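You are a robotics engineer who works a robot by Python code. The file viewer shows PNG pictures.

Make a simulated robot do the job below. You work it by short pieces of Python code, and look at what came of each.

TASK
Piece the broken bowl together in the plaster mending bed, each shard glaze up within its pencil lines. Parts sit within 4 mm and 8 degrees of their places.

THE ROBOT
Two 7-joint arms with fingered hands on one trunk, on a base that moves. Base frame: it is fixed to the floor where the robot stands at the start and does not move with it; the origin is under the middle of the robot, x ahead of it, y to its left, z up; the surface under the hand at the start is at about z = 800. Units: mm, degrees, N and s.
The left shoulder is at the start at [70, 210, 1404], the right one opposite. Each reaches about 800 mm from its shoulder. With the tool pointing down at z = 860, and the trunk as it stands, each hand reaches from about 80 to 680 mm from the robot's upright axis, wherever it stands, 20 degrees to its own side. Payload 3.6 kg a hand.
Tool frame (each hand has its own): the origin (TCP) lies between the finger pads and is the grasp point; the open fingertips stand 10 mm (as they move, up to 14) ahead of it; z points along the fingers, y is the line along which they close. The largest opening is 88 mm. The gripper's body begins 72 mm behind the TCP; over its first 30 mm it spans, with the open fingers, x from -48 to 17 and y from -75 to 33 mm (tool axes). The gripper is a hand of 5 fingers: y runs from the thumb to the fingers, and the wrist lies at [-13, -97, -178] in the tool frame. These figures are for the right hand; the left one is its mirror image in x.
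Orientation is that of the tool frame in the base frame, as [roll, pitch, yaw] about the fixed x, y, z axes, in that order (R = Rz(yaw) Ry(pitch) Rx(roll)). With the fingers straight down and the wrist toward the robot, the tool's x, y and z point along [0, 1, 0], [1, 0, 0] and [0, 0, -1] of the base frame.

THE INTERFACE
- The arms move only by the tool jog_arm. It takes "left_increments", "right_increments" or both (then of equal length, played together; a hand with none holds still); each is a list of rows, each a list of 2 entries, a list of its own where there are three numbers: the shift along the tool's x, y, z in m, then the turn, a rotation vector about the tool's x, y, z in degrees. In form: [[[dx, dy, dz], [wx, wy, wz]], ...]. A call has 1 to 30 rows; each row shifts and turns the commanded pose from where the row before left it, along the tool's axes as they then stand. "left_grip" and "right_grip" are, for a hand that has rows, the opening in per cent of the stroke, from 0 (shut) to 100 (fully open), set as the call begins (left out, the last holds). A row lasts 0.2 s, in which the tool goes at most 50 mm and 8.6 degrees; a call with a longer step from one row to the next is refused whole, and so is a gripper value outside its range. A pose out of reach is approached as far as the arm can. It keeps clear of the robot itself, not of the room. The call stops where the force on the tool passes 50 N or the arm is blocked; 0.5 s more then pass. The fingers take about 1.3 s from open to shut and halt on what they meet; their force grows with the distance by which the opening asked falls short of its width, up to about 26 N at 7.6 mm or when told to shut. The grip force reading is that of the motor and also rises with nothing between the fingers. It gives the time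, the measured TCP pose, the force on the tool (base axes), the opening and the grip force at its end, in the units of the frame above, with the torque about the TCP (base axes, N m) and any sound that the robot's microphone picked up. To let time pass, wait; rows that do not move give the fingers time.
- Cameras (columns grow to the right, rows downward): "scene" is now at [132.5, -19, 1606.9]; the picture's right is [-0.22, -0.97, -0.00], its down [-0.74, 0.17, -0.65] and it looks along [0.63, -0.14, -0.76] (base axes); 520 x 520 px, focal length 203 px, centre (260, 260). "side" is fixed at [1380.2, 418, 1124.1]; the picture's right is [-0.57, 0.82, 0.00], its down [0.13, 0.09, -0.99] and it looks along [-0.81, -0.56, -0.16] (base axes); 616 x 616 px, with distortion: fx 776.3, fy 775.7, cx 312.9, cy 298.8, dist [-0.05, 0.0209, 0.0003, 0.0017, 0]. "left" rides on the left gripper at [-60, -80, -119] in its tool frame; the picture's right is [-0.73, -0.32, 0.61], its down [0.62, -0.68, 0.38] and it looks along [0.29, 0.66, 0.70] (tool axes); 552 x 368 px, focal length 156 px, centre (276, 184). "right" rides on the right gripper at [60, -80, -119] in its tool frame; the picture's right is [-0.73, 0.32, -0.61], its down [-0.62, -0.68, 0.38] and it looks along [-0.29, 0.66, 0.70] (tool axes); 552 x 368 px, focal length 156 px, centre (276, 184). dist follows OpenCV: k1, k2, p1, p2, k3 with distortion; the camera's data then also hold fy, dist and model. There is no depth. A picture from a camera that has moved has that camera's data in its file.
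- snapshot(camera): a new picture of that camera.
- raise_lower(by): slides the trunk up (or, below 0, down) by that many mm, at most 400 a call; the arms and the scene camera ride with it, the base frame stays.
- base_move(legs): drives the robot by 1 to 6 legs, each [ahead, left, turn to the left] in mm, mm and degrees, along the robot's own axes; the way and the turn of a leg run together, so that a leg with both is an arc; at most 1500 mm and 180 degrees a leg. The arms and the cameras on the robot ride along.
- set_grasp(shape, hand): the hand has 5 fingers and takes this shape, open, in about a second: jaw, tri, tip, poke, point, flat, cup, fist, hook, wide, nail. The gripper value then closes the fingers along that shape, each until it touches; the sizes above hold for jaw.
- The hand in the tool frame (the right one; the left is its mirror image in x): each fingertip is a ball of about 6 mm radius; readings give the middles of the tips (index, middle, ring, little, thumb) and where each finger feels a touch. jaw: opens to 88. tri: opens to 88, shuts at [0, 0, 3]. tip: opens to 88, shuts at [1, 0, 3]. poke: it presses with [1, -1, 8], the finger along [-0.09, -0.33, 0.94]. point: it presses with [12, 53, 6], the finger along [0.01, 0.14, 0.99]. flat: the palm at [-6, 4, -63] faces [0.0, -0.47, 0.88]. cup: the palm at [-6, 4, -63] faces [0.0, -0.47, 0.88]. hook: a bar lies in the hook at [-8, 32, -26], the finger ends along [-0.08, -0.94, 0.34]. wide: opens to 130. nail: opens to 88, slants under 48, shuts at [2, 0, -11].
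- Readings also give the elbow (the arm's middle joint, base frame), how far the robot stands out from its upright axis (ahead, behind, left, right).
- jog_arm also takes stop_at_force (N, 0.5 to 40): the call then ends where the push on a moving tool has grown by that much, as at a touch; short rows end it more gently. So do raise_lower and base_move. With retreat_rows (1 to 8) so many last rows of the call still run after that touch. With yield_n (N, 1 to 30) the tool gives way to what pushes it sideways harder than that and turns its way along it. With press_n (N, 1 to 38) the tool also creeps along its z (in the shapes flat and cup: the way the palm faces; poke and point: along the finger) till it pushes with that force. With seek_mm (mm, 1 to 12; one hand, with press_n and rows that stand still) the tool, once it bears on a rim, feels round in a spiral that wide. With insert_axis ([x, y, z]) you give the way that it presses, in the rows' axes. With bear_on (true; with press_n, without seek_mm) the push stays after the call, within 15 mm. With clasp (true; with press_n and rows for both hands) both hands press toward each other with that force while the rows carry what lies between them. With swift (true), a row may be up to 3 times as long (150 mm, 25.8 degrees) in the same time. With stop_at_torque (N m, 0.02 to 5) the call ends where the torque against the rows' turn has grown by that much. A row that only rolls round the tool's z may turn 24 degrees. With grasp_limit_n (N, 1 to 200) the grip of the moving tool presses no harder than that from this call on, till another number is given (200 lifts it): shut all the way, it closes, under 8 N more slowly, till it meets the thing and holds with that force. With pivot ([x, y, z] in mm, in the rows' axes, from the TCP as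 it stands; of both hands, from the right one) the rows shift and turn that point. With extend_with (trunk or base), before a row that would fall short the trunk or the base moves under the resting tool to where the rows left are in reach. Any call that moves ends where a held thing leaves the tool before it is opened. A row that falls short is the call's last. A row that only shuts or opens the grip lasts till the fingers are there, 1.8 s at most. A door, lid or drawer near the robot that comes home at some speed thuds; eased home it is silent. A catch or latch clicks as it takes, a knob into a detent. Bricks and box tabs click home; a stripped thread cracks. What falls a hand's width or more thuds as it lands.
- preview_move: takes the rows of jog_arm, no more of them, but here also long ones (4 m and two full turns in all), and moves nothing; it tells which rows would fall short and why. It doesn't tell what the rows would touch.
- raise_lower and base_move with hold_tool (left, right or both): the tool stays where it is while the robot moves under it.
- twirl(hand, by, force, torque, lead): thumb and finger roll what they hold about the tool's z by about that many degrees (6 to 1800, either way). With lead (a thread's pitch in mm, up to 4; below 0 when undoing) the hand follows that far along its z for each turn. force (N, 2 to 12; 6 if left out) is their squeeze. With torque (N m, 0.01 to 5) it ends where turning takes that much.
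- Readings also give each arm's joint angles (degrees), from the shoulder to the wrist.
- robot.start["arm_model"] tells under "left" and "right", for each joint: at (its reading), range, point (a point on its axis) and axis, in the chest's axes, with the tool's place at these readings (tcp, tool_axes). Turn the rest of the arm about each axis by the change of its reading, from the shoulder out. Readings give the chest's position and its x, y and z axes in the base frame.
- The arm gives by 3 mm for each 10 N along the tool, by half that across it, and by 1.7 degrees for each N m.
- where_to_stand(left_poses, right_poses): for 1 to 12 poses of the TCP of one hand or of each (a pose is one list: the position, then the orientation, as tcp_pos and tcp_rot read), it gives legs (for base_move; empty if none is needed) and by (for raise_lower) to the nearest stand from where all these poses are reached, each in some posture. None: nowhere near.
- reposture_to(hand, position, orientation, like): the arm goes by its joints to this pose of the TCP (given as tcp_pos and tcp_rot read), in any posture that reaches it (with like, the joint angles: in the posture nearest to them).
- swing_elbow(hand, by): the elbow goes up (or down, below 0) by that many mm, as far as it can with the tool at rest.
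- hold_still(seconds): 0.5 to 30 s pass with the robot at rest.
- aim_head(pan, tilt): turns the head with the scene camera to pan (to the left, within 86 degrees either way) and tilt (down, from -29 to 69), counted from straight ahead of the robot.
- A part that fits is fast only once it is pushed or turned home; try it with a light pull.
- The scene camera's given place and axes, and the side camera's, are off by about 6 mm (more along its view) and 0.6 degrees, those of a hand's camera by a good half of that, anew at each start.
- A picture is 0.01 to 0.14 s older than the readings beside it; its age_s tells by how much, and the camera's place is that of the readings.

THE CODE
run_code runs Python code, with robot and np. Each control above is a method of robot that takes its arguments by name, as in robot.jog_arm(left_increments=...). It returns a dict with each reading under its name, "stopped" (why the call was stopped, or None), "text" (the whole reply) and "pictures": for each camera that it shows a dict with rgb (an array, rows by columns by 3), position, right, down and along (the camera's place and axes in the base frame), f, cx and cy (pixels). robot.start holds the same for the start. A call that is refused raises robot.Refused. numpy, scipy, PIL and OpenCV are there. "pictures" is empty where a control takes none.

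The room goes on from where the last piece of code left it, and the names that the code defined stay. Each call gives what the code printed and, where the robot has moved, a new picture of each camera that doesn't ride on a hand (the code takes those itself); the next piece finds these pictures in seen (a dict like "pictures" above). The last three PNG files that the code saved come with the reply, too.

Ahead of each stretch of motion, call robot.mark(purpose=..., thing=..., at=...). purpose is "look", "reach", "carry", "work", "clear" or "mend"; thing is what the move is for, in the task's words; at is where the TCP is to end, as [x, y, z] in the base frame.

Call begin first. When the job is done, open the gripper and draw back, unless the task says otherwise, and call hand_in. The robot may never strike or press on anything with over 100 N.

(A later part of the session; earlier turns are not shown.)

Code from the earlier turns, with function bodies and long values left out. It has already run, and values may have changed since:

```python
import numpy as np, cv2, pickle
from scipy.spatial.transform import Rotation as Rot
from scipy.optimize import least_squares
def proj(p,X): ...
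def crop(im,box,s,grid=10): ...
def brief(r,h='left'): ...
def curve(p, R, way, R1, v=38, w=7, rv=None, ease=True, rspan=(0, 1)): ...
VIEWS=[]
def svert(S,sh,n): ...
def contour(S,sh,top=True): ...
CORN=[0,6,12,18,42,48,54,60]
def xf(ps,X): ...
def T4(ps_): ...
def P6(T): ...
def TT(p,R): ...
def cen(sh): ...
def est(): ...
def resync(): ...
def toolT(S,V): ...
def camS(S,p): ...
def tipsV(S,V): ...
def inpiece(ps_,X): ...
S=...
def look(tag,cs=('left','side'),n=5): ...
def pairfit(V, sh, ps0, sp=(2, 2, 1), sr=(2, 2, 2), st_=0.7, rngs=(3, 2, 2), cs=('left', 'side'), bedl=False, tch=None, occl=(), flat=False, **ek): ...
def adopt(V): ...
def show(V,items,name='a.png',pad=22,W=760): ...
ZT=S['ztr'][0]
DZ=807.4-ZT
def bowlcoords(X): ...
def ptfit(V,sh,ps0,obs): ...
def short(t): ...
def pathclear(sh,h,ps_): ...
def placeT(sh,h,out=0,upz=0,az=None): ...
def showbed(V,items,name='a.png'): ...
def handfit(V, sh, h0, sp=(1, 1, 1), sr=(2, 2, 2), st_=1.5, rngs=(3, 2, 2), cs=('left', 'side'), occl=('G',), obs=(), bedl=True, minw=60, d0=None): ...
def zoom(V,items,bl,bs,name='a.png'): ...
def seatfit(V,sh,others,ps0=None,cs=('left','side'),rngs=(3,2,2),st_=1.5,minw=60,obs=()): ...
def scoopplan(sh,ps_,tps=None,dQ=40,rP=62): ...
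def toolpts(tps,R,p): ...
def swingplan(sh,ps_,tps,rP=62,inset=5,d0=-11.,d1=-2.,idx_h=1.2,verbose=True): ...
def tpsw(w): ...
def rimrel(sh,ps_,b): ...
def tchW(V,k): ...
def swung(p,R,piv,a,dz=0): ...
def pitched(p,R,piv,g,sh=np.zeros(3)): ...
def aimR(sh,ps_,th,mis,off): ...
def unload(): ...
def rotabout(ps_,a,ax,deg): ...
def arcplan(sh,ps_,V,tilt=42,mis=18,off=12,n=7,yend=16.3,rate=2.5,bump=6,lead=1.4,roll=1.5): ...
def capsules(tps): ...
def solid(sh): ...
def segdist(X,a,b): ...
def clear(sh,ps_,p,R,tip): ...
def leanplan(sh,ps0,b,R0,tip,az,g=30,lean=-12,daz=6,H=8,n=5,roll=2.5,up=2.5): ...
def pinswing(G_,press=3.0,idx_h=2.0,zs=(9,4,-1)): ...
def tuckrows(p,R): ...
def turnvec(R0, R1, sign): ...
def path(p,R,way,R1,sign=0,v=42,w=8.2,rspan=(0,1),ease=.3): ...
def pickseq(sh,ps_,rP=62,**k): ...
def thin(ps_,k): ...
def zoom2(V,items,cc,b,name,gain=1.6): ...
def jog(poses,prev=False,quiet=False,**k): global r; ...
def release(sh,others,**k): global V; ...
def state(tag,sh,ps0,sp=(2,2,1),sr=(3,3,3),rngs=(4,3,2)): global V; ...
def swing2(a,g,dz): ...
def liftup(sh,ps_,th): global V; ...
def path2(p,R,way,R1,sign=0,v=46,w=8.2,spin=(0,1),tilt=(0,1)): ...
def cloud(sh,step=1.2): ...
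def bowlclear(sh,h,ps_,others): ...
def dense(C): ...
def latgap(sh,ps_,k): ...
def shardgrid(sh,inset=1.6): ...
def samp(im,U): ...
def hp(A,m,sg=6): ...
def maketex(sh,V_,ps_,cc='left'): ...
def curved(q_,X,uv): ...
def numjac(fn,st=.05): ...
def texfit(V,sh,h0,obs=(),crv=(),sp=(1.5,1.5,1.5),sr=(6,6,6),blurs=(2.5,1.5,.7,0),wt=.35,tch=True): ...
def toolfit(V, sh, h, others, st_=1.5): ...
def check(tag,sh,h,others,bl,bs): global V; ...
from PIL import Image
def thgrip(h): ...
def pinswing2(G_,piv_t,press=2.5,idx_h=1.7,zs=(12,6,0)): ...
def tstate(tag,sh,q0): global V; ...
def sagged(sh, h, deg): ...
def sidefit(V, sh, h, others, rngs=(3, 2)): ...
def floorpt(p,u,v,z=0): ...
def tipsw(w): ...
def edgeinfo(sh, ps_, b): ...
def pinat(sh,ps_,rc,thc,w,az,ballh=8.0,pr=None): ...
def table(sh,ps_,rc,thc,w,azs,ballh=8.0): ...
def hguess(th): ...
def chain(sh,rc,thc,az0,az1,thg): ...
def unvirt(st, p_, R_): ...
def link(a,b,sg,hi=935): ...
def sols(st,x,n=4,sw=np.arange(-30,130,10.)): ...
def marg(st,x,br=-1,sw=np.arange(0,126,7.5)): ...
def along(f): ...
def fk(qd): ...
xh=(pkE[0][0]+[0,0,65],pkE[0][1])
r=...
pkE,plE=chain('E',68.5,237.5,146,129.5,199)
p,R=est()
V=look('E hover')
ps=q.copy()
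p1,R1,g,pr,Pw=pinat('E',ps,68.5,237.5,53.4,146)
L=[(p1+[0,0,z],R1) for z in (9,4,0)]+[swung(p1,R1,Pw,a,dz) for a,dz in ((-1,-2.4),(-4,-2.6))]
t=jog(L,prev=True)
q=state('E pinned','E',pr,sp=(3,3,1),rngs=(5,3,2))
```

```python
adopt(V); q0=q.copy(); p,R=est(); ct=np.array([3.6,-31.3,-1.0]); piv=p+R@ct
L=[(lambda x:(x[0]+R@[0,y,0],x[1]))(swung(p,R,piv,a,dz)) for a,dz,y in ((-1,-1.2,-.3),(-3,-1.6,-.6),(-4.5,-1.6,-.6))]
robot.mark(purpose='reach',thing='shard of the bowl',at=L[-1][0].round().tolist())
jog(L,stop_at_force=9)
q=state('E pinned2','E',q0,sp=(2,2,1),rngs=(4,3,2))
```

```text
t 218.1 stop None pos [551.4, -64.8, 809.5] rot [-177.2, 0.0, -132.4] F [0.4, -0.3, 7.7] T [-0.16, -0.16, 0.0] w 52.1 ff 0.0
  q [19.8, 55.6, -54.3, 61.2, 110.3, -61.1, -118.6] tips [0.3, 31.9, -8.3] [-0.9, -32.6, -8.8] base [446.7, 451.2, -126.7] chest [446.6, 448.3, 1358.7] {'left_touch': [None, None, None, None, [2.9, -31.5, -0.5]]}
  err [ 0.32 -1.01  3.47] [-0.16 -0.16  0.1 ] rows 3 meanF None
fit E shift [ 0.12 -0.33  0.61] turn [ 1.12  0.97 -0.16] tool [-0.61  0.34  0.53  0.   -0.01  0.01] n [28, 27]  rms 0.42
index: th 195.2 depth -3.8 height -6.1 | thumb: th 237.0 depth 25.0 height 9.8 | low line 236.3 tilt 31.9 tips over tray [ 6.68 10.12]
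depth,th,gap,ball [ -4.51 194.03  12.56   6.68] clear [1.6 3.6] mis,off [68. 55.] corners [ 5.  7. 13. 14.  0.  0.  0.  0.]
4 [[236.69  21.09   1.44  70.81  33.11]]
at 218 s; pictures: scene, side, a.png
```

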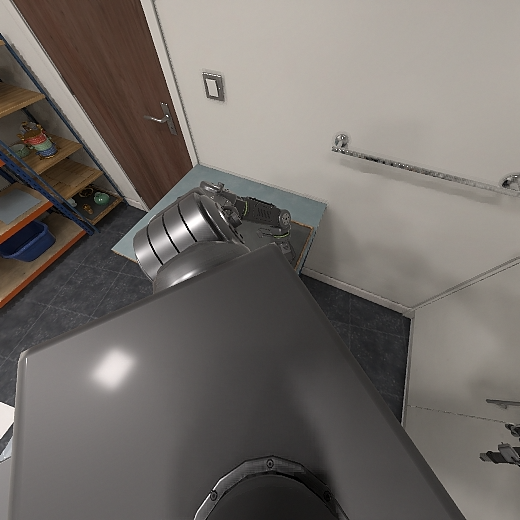

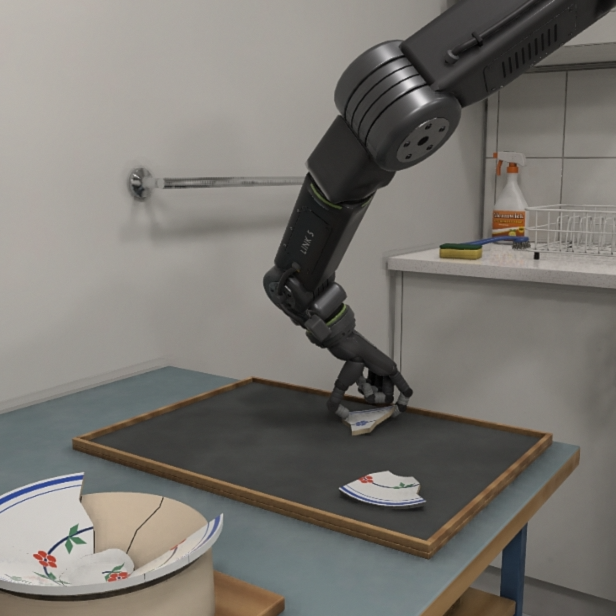

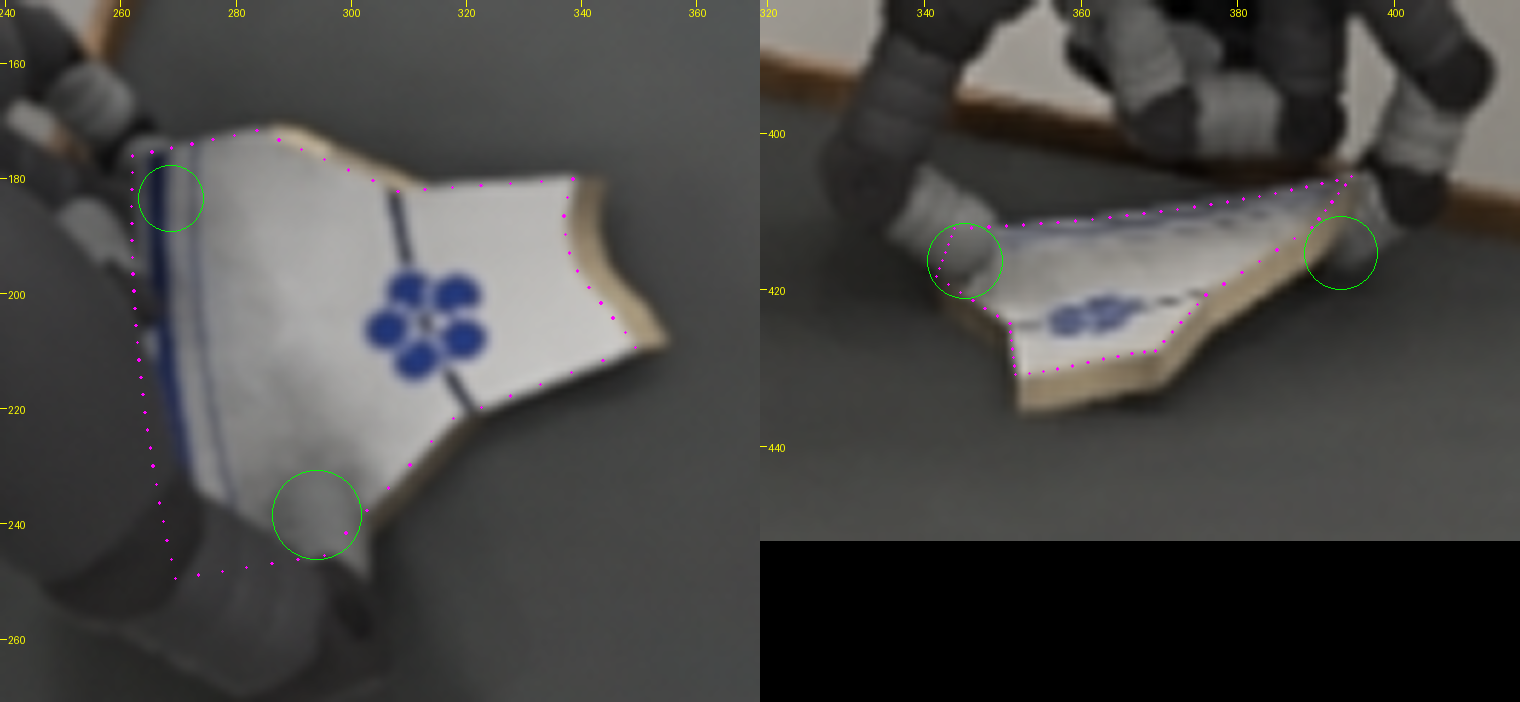

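```python
adopt(V); q0=q.copy(); p,R=est(); piv=p+R@ct; tip=np.array([0.1,31.9,-8.3])
for da in np.arange(0,-15,-1.5):
    p_,R_=swung(p,R,piv,da,1.1); b=p_+R_@tip; print(da,np.round(edgeinfo('E',q0,b-[0,0,DZ]),1),round(b[2]-ZT-DZ,1),np.round(clear('E',q0,p_,R_,tip),1))
crop(V['side']['rgb']*1.7,(325,385,420,440),14).save('a.png')
```

```text
0.0 [ -4.4   3.4 194.9] 7.8 [0.7 4.5]
-1.5 [ -3.1   2.6 194.3] 7.8 [0.2 3.8]
-3.0 [ -1.8   1.8 193.7] 7.8 [0. 3.]
-4.5 [ -0.6   1.1 193.1] 7.8 [-0.1  2.1]
-6.0 [  0.8   0.4 192.5] 7.8 [-0.1  1.2]
-7.5 [  2.1  -0.3 191.9] 7.8 [0.1 0.4]
-9.0 [  3.4  -0.9 191.4] 7.8 [0.4 0. ]
-10.5 [  4.7  -1.5 190.8] 7.8 [ 0.6 -0. ]
-12.0 [  6.1  -2.  190.2] 7.8 [0.8 0.1]
-13.5 [  7.5  -2.5 189.7] 7.8 [1.  0.1]
at 218 s; pictures: a.png
```

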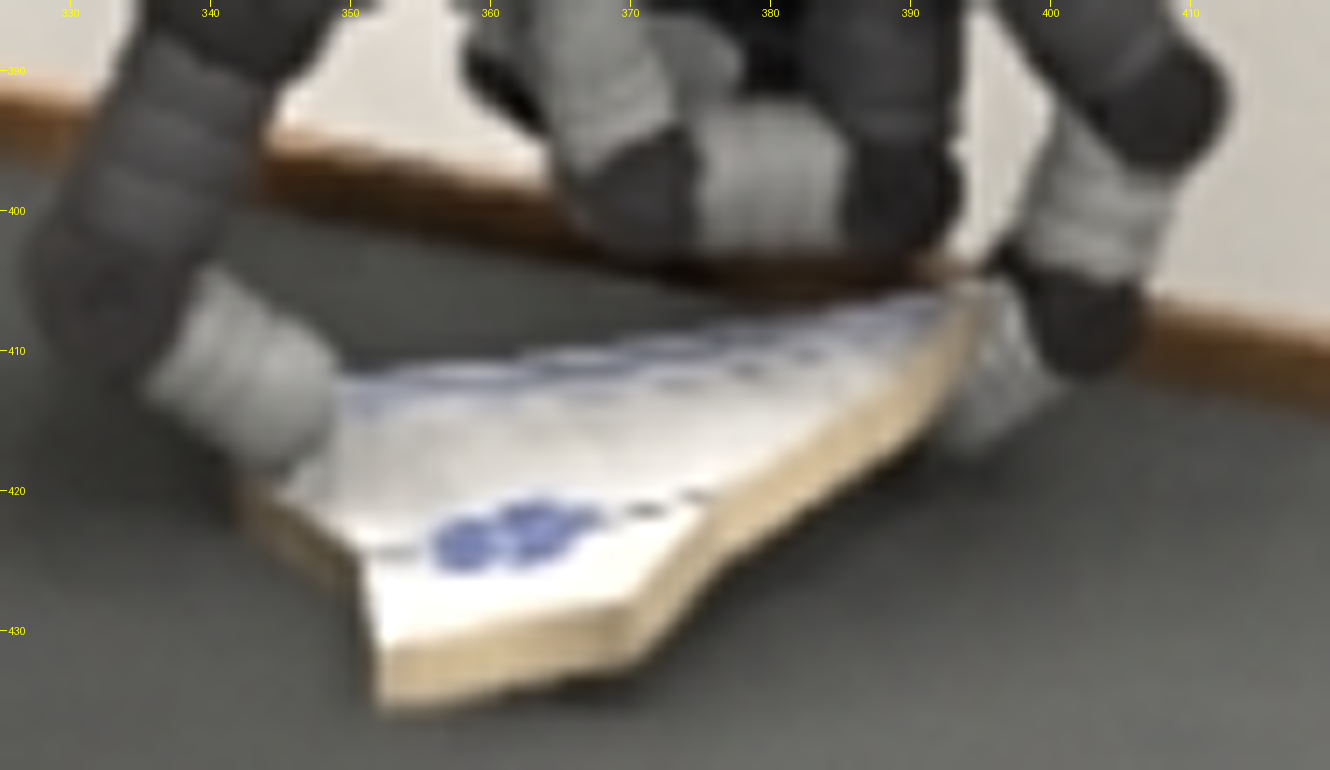

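```python
L=[(lambda x:(x[0]+R@[0,y,0],x[1]))(swung(p,R,piv,a,dz)) for a,dz,y in ((-2,-.2,-.2),(-4.5,-.3,-.3),(-7,-.3,-.3),(-9,-.3,-.3))]
robot.mark(purpose='reach',thing='shard of the bowl',at=L[-1][0].round().tolist())
jog(L,stop_at_force=7)
q=state('E swung','E',q0,sp=(2,2,1),rngs=(4,3,2)); print(np.round(edgeinfo('E',q,tipsV(S,V)[0]-[0,0,DZ]),1))
crop(V['side']['rgb']*1.7,(325,385,420,440),14).save('b.png')
```

```text
t 219.5 stop None pos [553.7, -61.9, 809.1] rot [-177.1, -0.1, -141.6] F [-2.0, 0.3, 10.0] T [-0.29, -0.19, 0.0] w 53.6 ff 0.1
  q [21.8, 54.5, -55.6, 59.7, 107.3, -65.7, -124.6] tips [0.3, 31.9, -8.3] [-0.3, -32.9, -8.0] base [446.7, 451.2, -126.7] chest [446.3, 448.7, 1358.7] {'left_touch': [None, None, None, None, [2.3, -31.3, -1.0]]}
  err [-0.88 -0.99  2.14] [-0.29 -0.09 -0.13] rows 4 meanF None
fit E shift [0.15 0.15 0.34] turn [ 0.37  0.6  -0.52] tool [-0.34  0.17  0.32  0.   -0.    0.01] n [28, 32]  rms 0.27
index: th 192.0 depth 3.7 height -7.5 | thumb: th 237.8 depth 24.0 height 9.5 | low line 237.6 tilt 31.7 tips over tray [7.14 9.88]
depth,th,gap,ball [  2.56 189.85  15.81   7.14] clear [ 1.5 -1.2] mis,off [64. 58.] corners [ 5.  7. 14. 15.  0.  0.  0.  0.]
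4 [[236.65  21.47   2.39  69.98  33.71]]
[  2.6  -0.6 192. ]
at 220 s; pictures: scene, side, a.png, b.png
```

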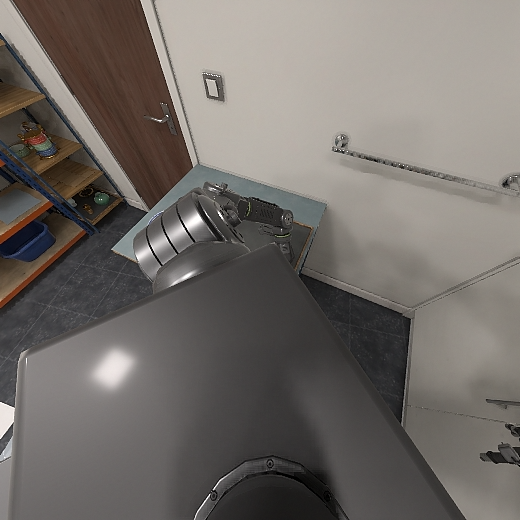

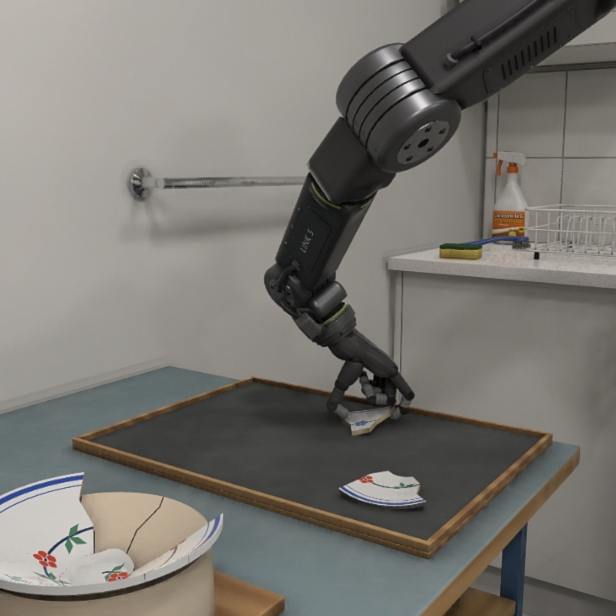

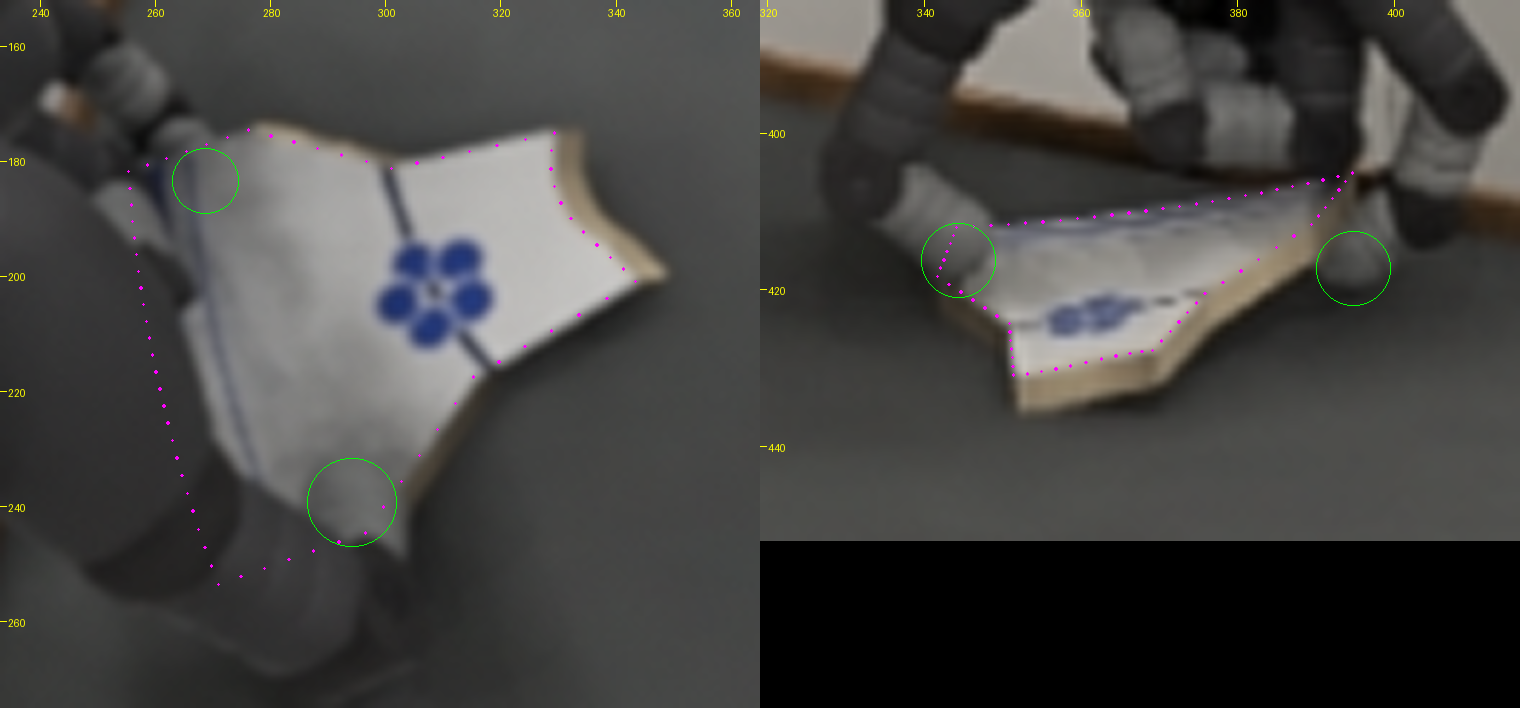

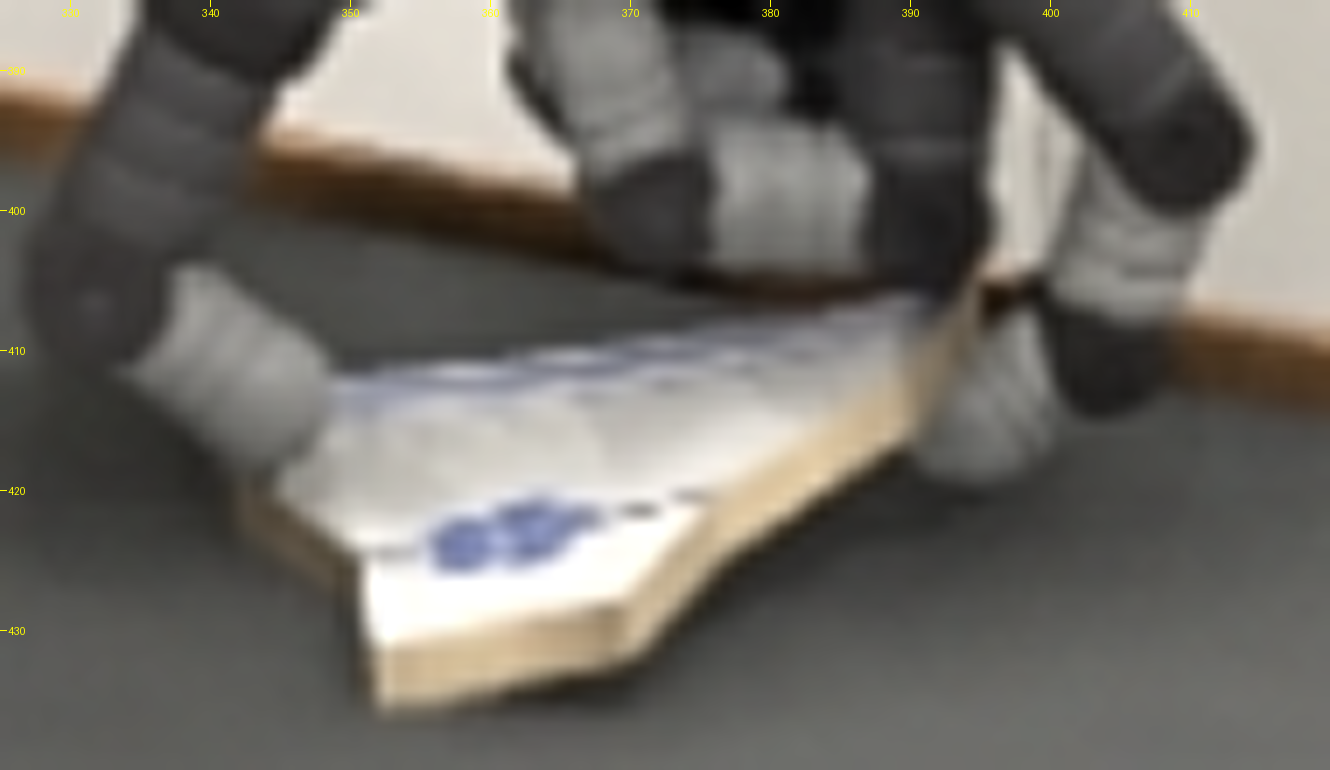

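```python
adopt(V); q0=q.copy(); p,R=est()
L=[(p+R@np.array([0,y,z]),R) for y,z in ((-1.8,0),(-3.2,.1),(-4,.1))]
robot.mark(purpose='reach',thing='shard of the bowl',at=L[-1][0].round().tolist())
jog(L,left_grip=45,grasp_limit_n=4)
q=state('E tucked','E',P6(TT(R@[0,-2,0],np.eye(3))@T4(q0)),sp=(3,3,1),rngs=(6,4,3,2)); print(np.round(edgeinfo('E',q,tipsV(S,V)[0]-[0,0,DZ]),1))
crop(V['side']['rgb']*1.7,(325,385,420,440),14).save('b.png')
```

```text
t 220.7 stop None pos [557.8, -63.4, 805.3] rot [-177.5, 0.1, -141.8] F [0.7, 0.9, 1.3] T [-0.07, 0.03, -0.01] w 40.9 ff 3.7
  q [22.1, 53.9, -55.4, 57.6, 107.6, -66.8, -126.1] tips [-1.7, 26.5, -10.6] [0.1, -26.3, -11.9] base [446.7, 451.2, -126.7] chest [446.2, 447.4, 1360.5] {'left_touch': [[-0.2, 28.6, -15.8], [9.0, 25.7, -19.1], None, None, [3.3, -20.3, -5.1]]}
  err [ 1.2   0.49 -2.53] [ 0.22  0.04 -0.31] rows 3 meanF None
fit E shift [ 1.67 -3.53 -0.47] turn [ 0.09 -0.22 -2.41] tool [ 0.35 -0.12 -0.46 -0.    0.01 -0.  ] n [27, 30]  rms 0.39
index: th 192.9 depth 7.4 height -4.2 | thumb: th 230.7 depth 25.7 height 12.3 | low line 237.4 tilt 31.9 tips over tray [ 8.77 12.52]
depth,th,gap,ball [  6.79 191.34  14.44   8.77] clear [-1.4 -1.5] mis,off [65. 57.] corners [ 5.  7. 13. 15. -0.  0.  0.  0.]
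0 [[191.12   4.19  -0.16  86.02  40.63]]
1 [[195.13  -1.98   5.18  88.47  48.41]]
4 [[226.56  21.87   4.77  68.4   35.53]]
[  6.8   2.5 192.9]
at 221 s; pictures: scene, side, a.png, b.png
```

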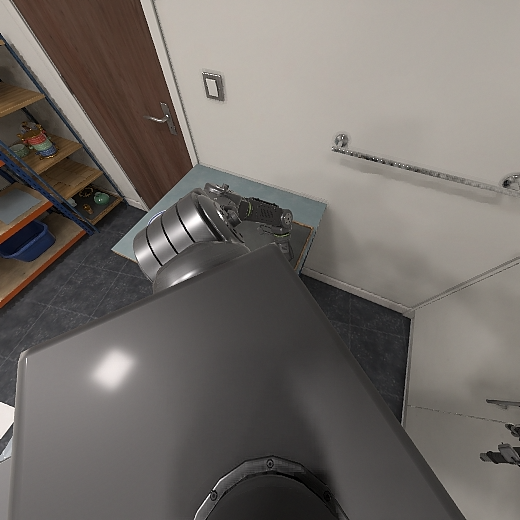

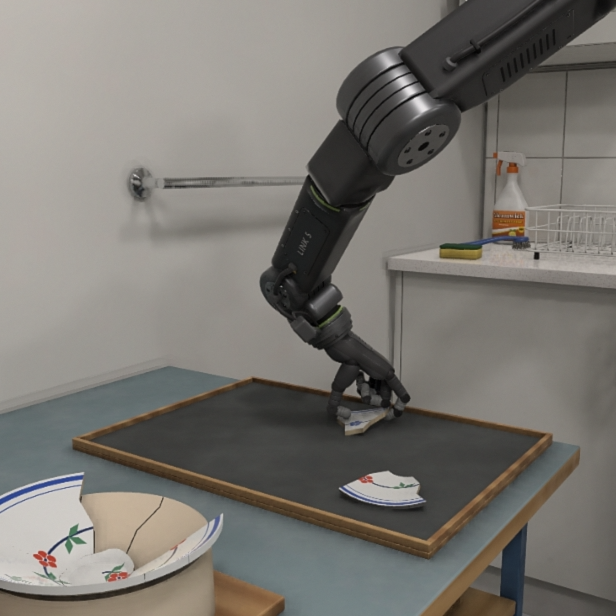

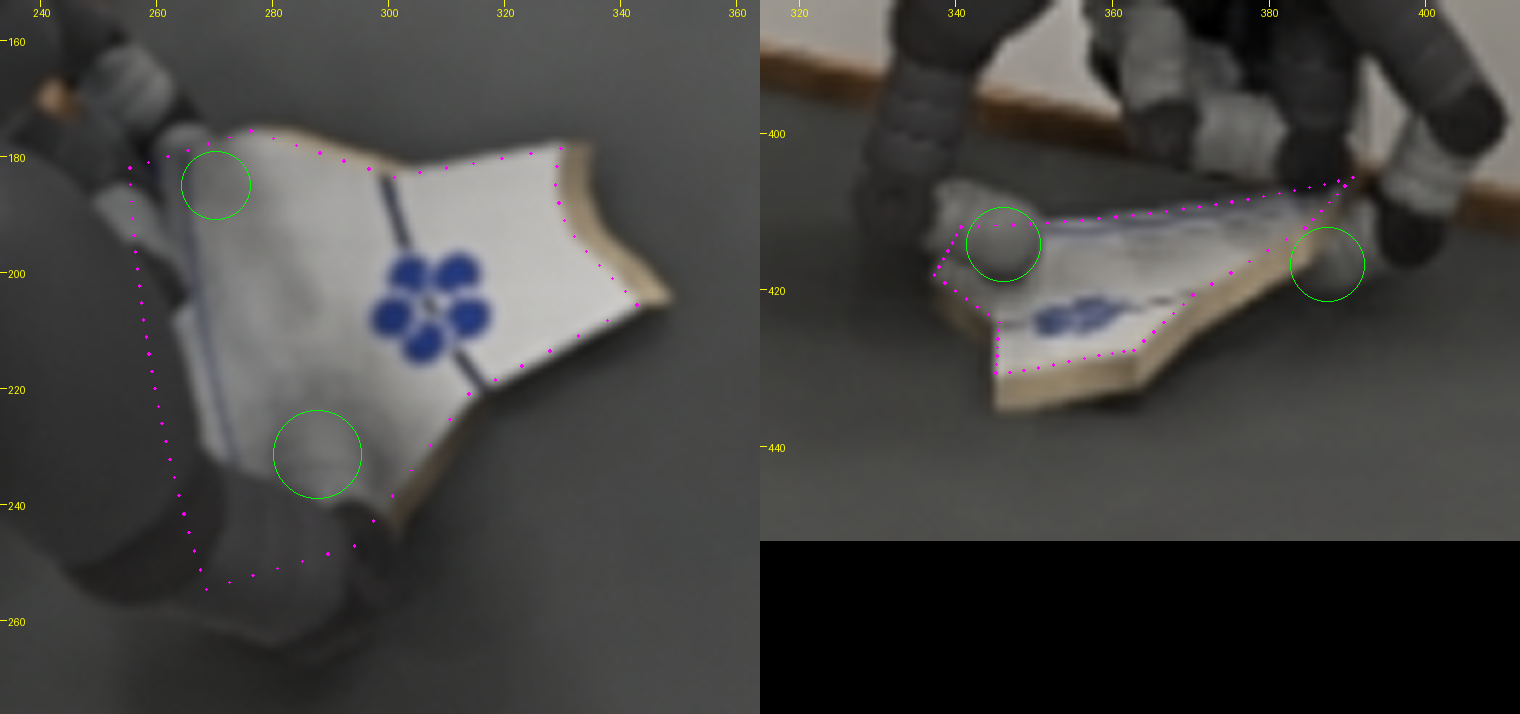

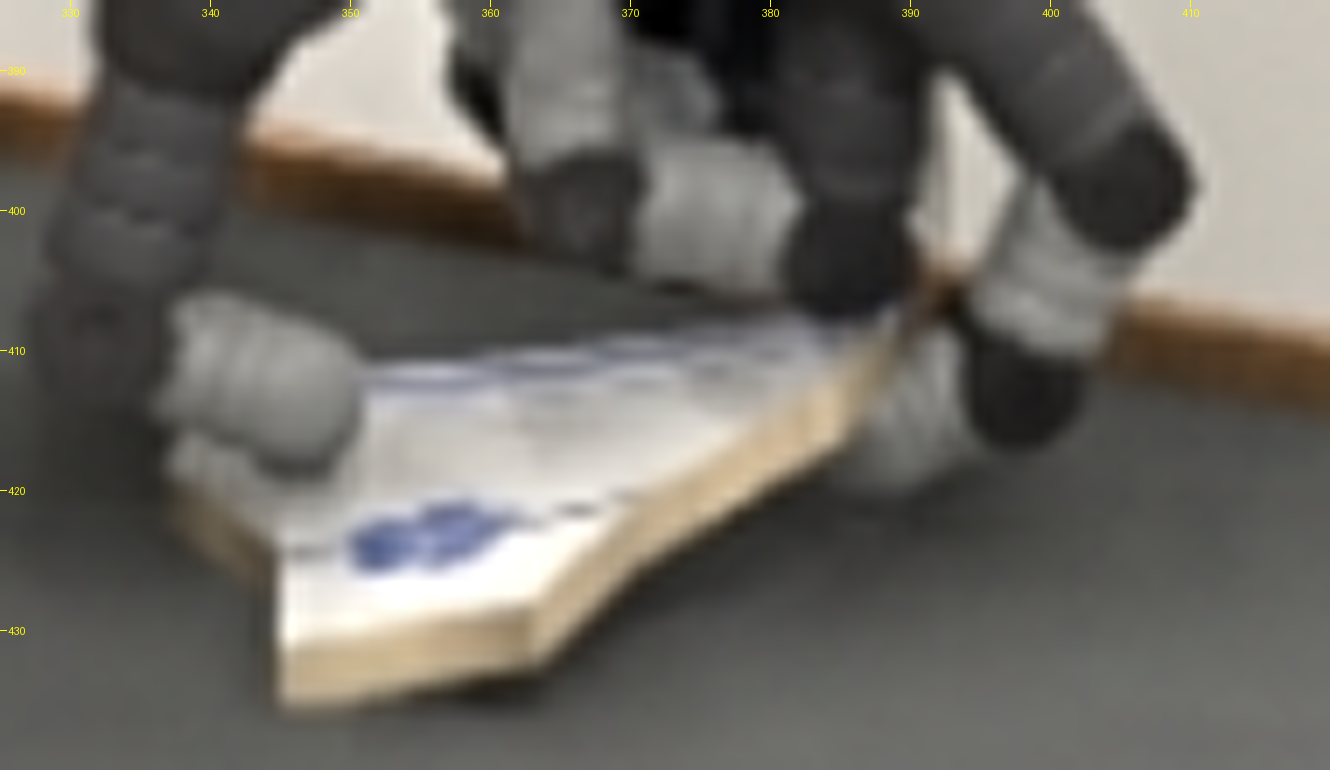

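```python
adopt(V); q0=q.copy(); p,R=est(); tip=np.array([-0.5,27.0,-10.6]); ball=p+R@tip
az=np.degrees(np.arctan2(R[1,1],R[0,1])); print(az)
L,q1=leanplan('E',q0,ball,R,tip,az,g=33,lean=-14,daz=7,H=7,n=6,roll=3.5,up=.5)
unload()
t=jog(L,prev=True); assert t.startswith('every'),t
robot.mark(purpose='reach',thing='shard of the bowl',at=L[-1][0].round().tolist())
jog(L,left_grip=49,grasp_limit_n=4)
V=look('E lean'); show(V,[xf(q1,contour(S,'E'))],pad=35)
```

```text
128.44768635352028
tilt 29 mis,off [31. 37.] ball 16.17401147617602 knuckles [21.23 25.21 32.36]
t 222.6 stop None pos [565.9, -65.3, 829.9] rot [-146.4, 11.6, -126.8] F [0.1, 0.8, 0.7] T [-0.02, -0.01, -0.03] w 42.0 ff 0.1
  q [30.3, 58.3, -69.2, 80.5, 72.3, -64.1, -69.4] tips [0.5, 26.5, -10.1] [0.1, -28.9, -10.9] base [446.7, 451.2, -126.7] chest [445.4, 448.3, 1358.8] {'left_touch': [[1.8, 25.9, -13.9], [5.8, 30.1, -19.7], None, None, None]}
  err [ 0.64 -0.66  0.35] [0.03 0.22 0.06] rows 6 meanF None
at 223 s; pictures: scene, side, a.png
```

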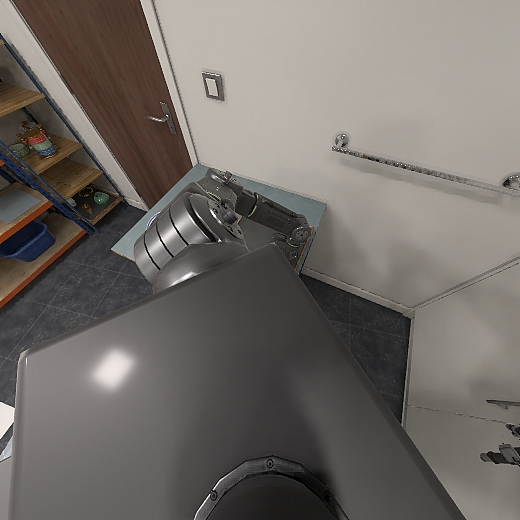

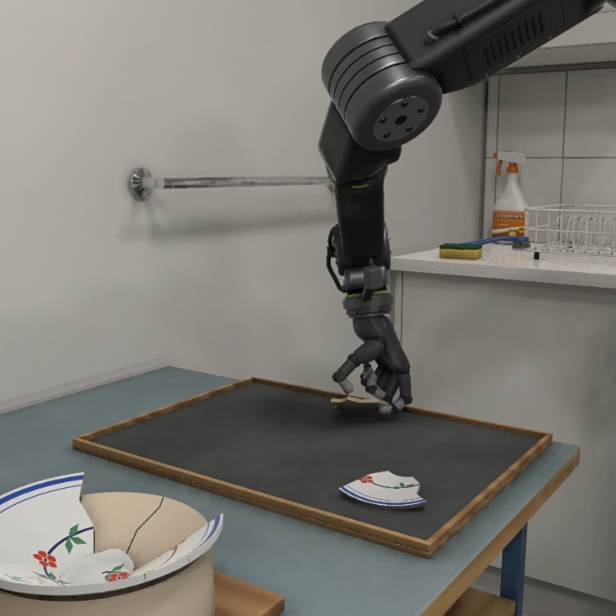

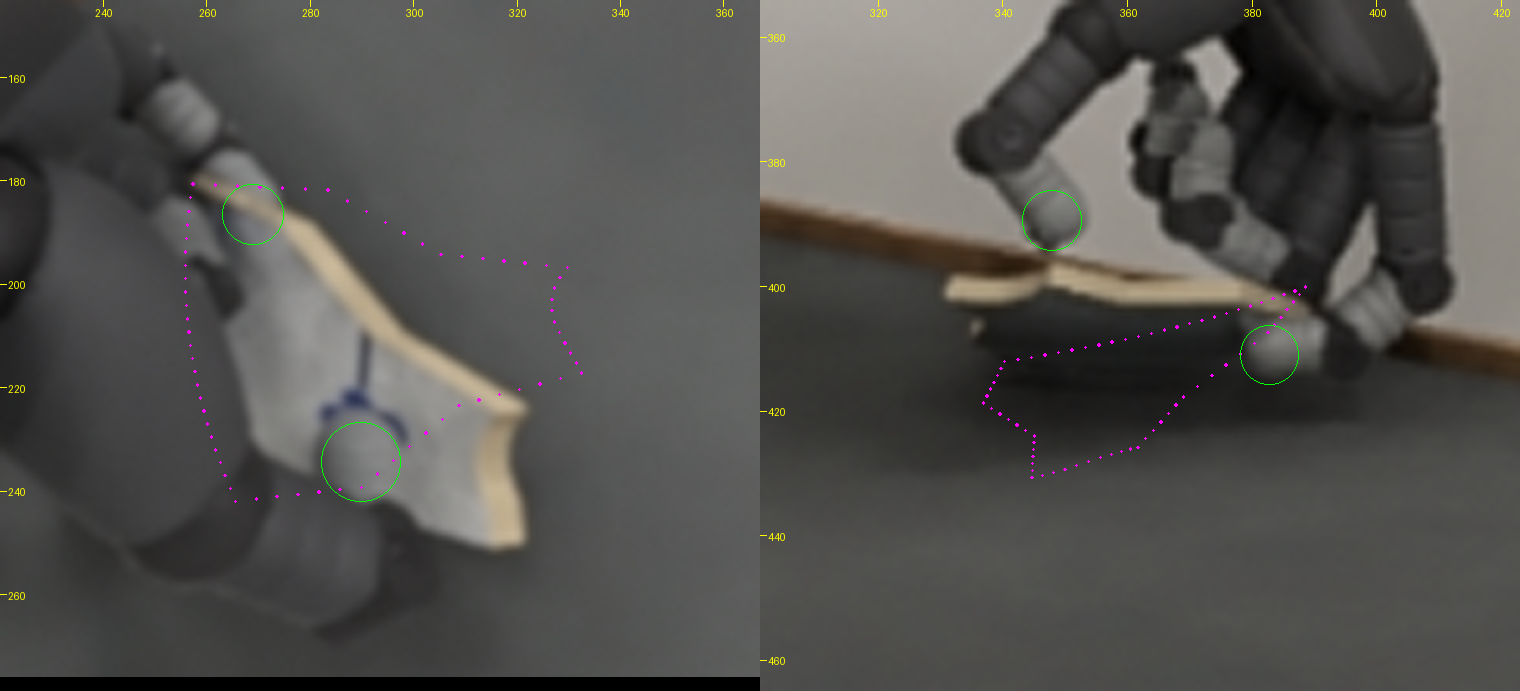

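```python
qg=P6(toolT(S,V)@np.linalg.inv(toolT(S,VIEWS[-2]))@T4(q0))
qa=ptfit(V,'E',qg,[('left','Rr',(257.5,181)),('left','Ri',(314.5,226.3)),('left','Rib',(321.5,224)),('left','Li',(313.3,250.5)),('left','Lib',(321.3,249.6)),('side','Li',(332,398.3)),('side','Ri',(348,395.7))])
q=state('E lean b','E',qa,rngs=(2,2,2),sp=(1.5,1.5,1.5),sr=(2,2,2)); print((xf(q,contour(S,'E',False))[:,2]-ZT).min())
show(V,[xf(q,contour(S,'E')),xf(q,contour(S,'E',False))],pad=25)
```

```text
pt res [-0.05 -0.19 -0.03 -0.69 -0.4   0.95  1.08  0.26 -0.52  0.25  0.28  0.3   0.67  0.06]
fit E shift [ 0.33 -0.63  0.13] turn [0.33 1.04 1.48] tool [-0.07  0.13 -0.03 -0.   -0.   -0.  ] n [21, 0]  rms 0.38
index: th 192.0 depth 8.3 height -2.0 | thumb: th 203.4 depth 57.5 height 21.5 | low line 234.2 tilt 65.2 tips over tray [15.95 46.82]
depth,th,gap,ball [  8.35 193.13  13.38  15.95] clear [-3.5  0.6] mis,off [65. 45.] corners [40. 30. 27. 16. -7.  8. 21. 34.]
0 [[191.06   7.43   1.7   82.29  40.51]]
1 [[190.3    0.71   6.29  85.6   47.94]]
-6.620750326755569
at 223 s; pictures: a.png
```

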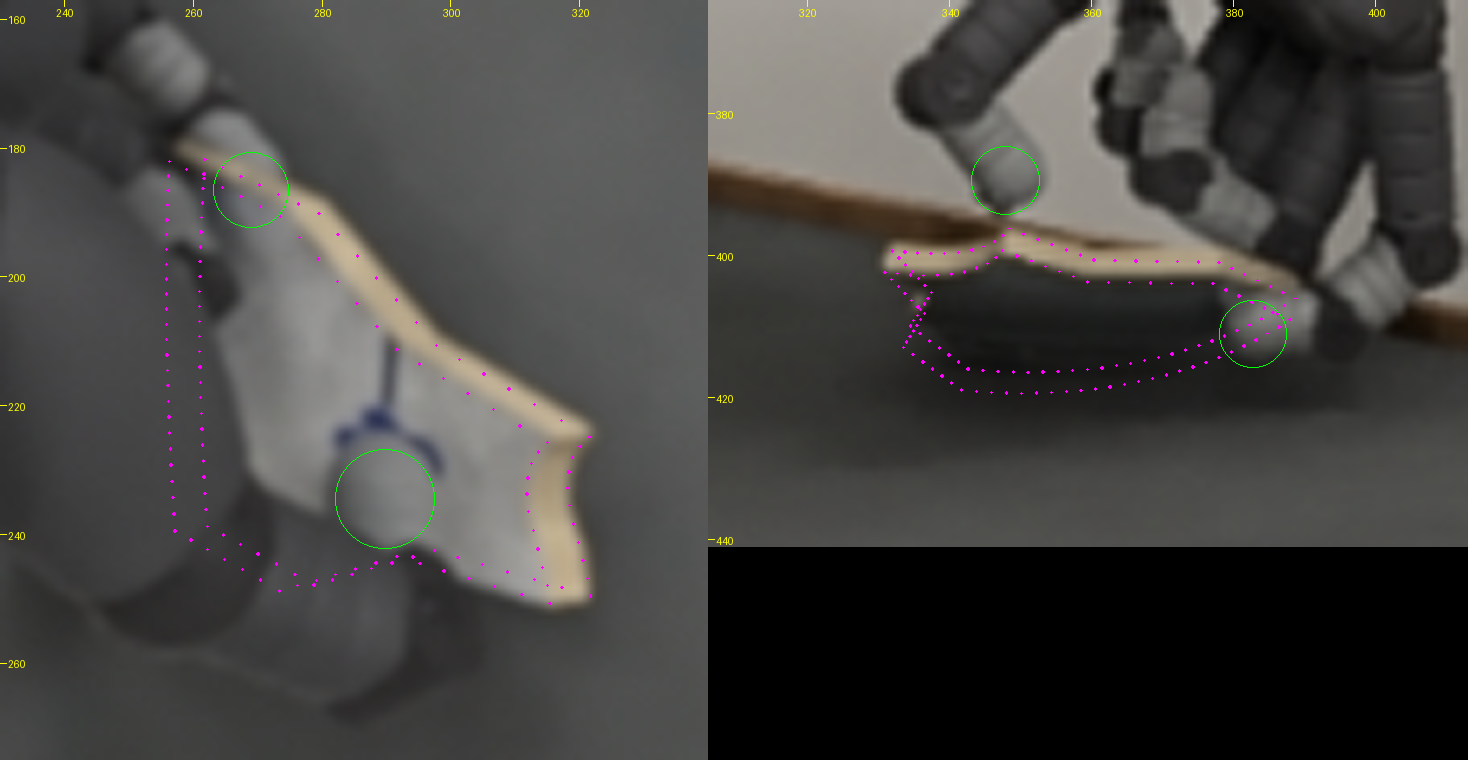

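```python
def cfit(V,sh,q0,obs,tch=(),floor=True):
    c=cen(sh); cw=xf(q0,c[None])[0]; T0=T4(q0); cm={k:camS(S,V[k]) for k in ('left','side')}; Cb=contour(S,sh,False)
    def mk(d): Rr=Rot.from_rotvec(np.radians(d[3:6])).as_matrix(); return P6(TT(cw+d[:3]-Rr@cw,Rr)@T0)
    def fn(d):
        q=mk(d); o=[d/30]
        for cc,n,uv in obs: o.append((proj(cm[cc],xf(q,svert(S,sh,n)[None]))[0]-np.array(uv))/.6)
        for k,hh in tch: o.append([(bowlcoords(inpiece(q,tchW(V,k)))[0,2]-hh)/.7])
        if floor: o.append([(xf(q,Cb)[:,2].min()-ZT)/.6])
        return np.concatenate(o)
    s_=least_squares(fn,np.zeros(6)); print('res',s_.fun[6:].round(1)); return mk(s_.x)
obs=[('left','Rr',(257.5,181)),('left','Ri',(314.5,226.3)),('left','Rib',(321.5,224)),('left','Li',(313.3,250.5)),('left','Lib',(321.3,249.6)),('side','Li',(332,398.3)),('side','Ri',(348,395.7))]
q=cfit(V,'E',qa,obs,((0,0.),(1,4.85)))
print((xf(q,contour(S,'E',False))[:,2]-ZT)[CORN].round(), bowlcoords(inpiece(q,np.array([tipsV(S,V)[0],tchW(V,0),tchW(V,1),tipsV(S,V)[1]]))).round(1))
show(V,[xf(q,contour(S,'E')),xf(q,contour(S,'E',False))],pad=25)
ims=[]
for i in (53,54,55,66,67,68):
    v=VIEWS[i]; ims.append(crop(v['left']['rgb']*1.3,(235,140,355,270),4.5))
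W_,H_=ims[0].size; im=Image.new('RGB',(3*W_,2*H_))
for k,x in enumerate(ims): im.paste(x,((k%3)*W_,(k//3)*H_))
im.save('b.png')
```

```text
res [-2.1 -0.7  1.5 -1.9  0.3  1.2  1.4  1.1 -1.7  1.3  0.6 -0.8  1.2  1.1  0.4  0.1 -1.1]
[40. 31. 27. 17. -0. 13. 24. 35.] [[193.1   7.9  -3.6  84.6  35.8]
 [192.5   7.    0.3  83.4  39.5]
 [192.2   0.2   4.9  86.7  47. ]
 [208.9  56.4  19.3  31.4  29.8]]
at 223 s; pictures: a.png, b.png
```

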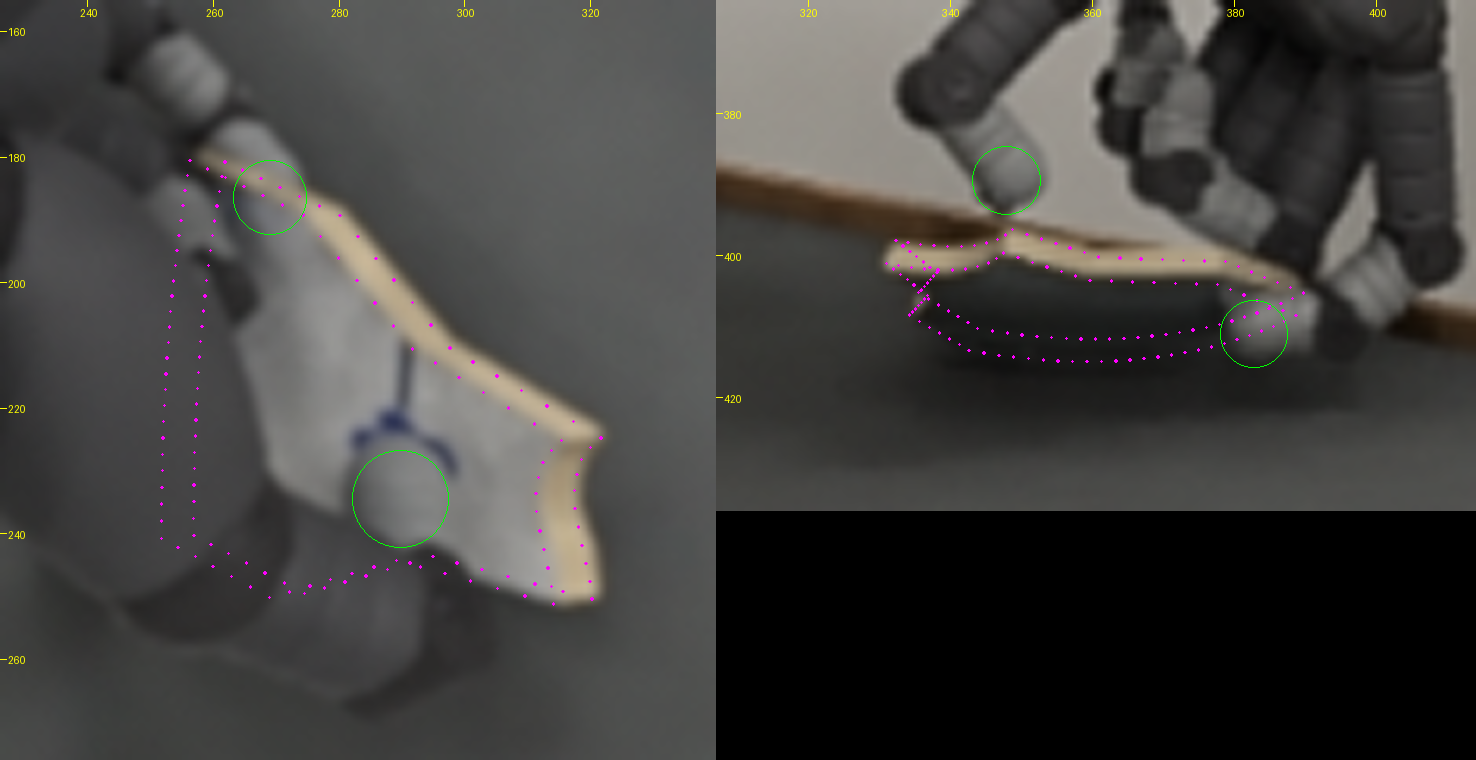

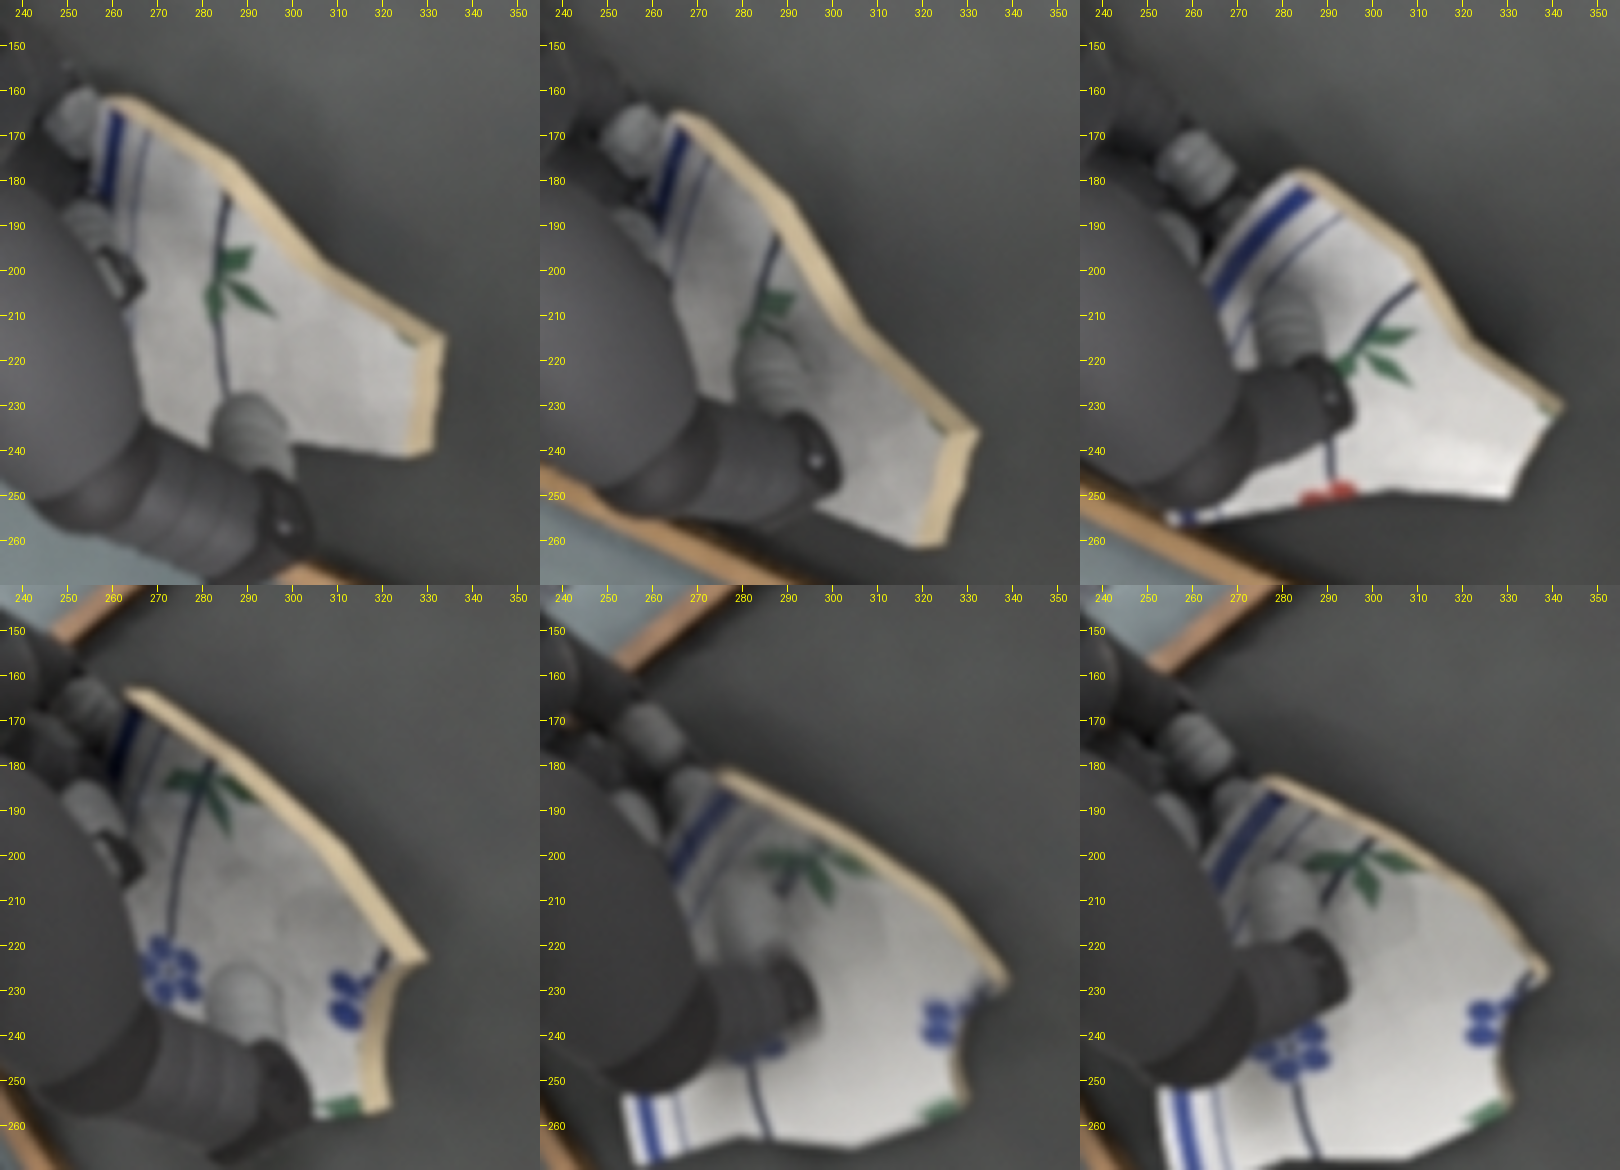

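```python
q0=q.copy(); p,R=est()
L=[(p+R@np.array([0,y,0])+[0,0,u],R) for y,u in ((.8,0),(1.6,-.2),(2.4,-.4),(3,-.5),(3,-.5))]
robot.mark(purpose='reach',thing='shard of the bowl',at=L[-1][0].round().tolist())
jog(L,left_grip=29,grasp_limit_n=7)
V=look('E half'); show(V,[xf(q1,contour(S,'E'))],pad=35)
```

```text
t 225.1 stop stopped in row 5 (left hand): the held thing left the tool; the commanded pose is now the measured one pos [565.0, -63.1, 826.8] rot [-146.5, 11.6, -126.8] F [0.2, -1.1, -0.4] T [-0.01, -0.01, 0.0] w 26.8 ff 0.1
  q [30.0, 58.0, -69.3, 80.3, 72.1, -63.8, -69.3] tips [-0.7, 20.5, -10.4] [-1.0, -18.9, -11.8] base [446.7, 451.2, -126.7] chest [445.5, 448.3, 1358.8] {'left_touch': [[0.9, 18.3, -13.5], [6.0, 23.9, -20.1], None, None, None]}
  err [ 0.87 -0.02 -0.73] [0.11 0.21 0.03] rows 5 meanF None
at 225 s; pictures: scene, side, a.png
```

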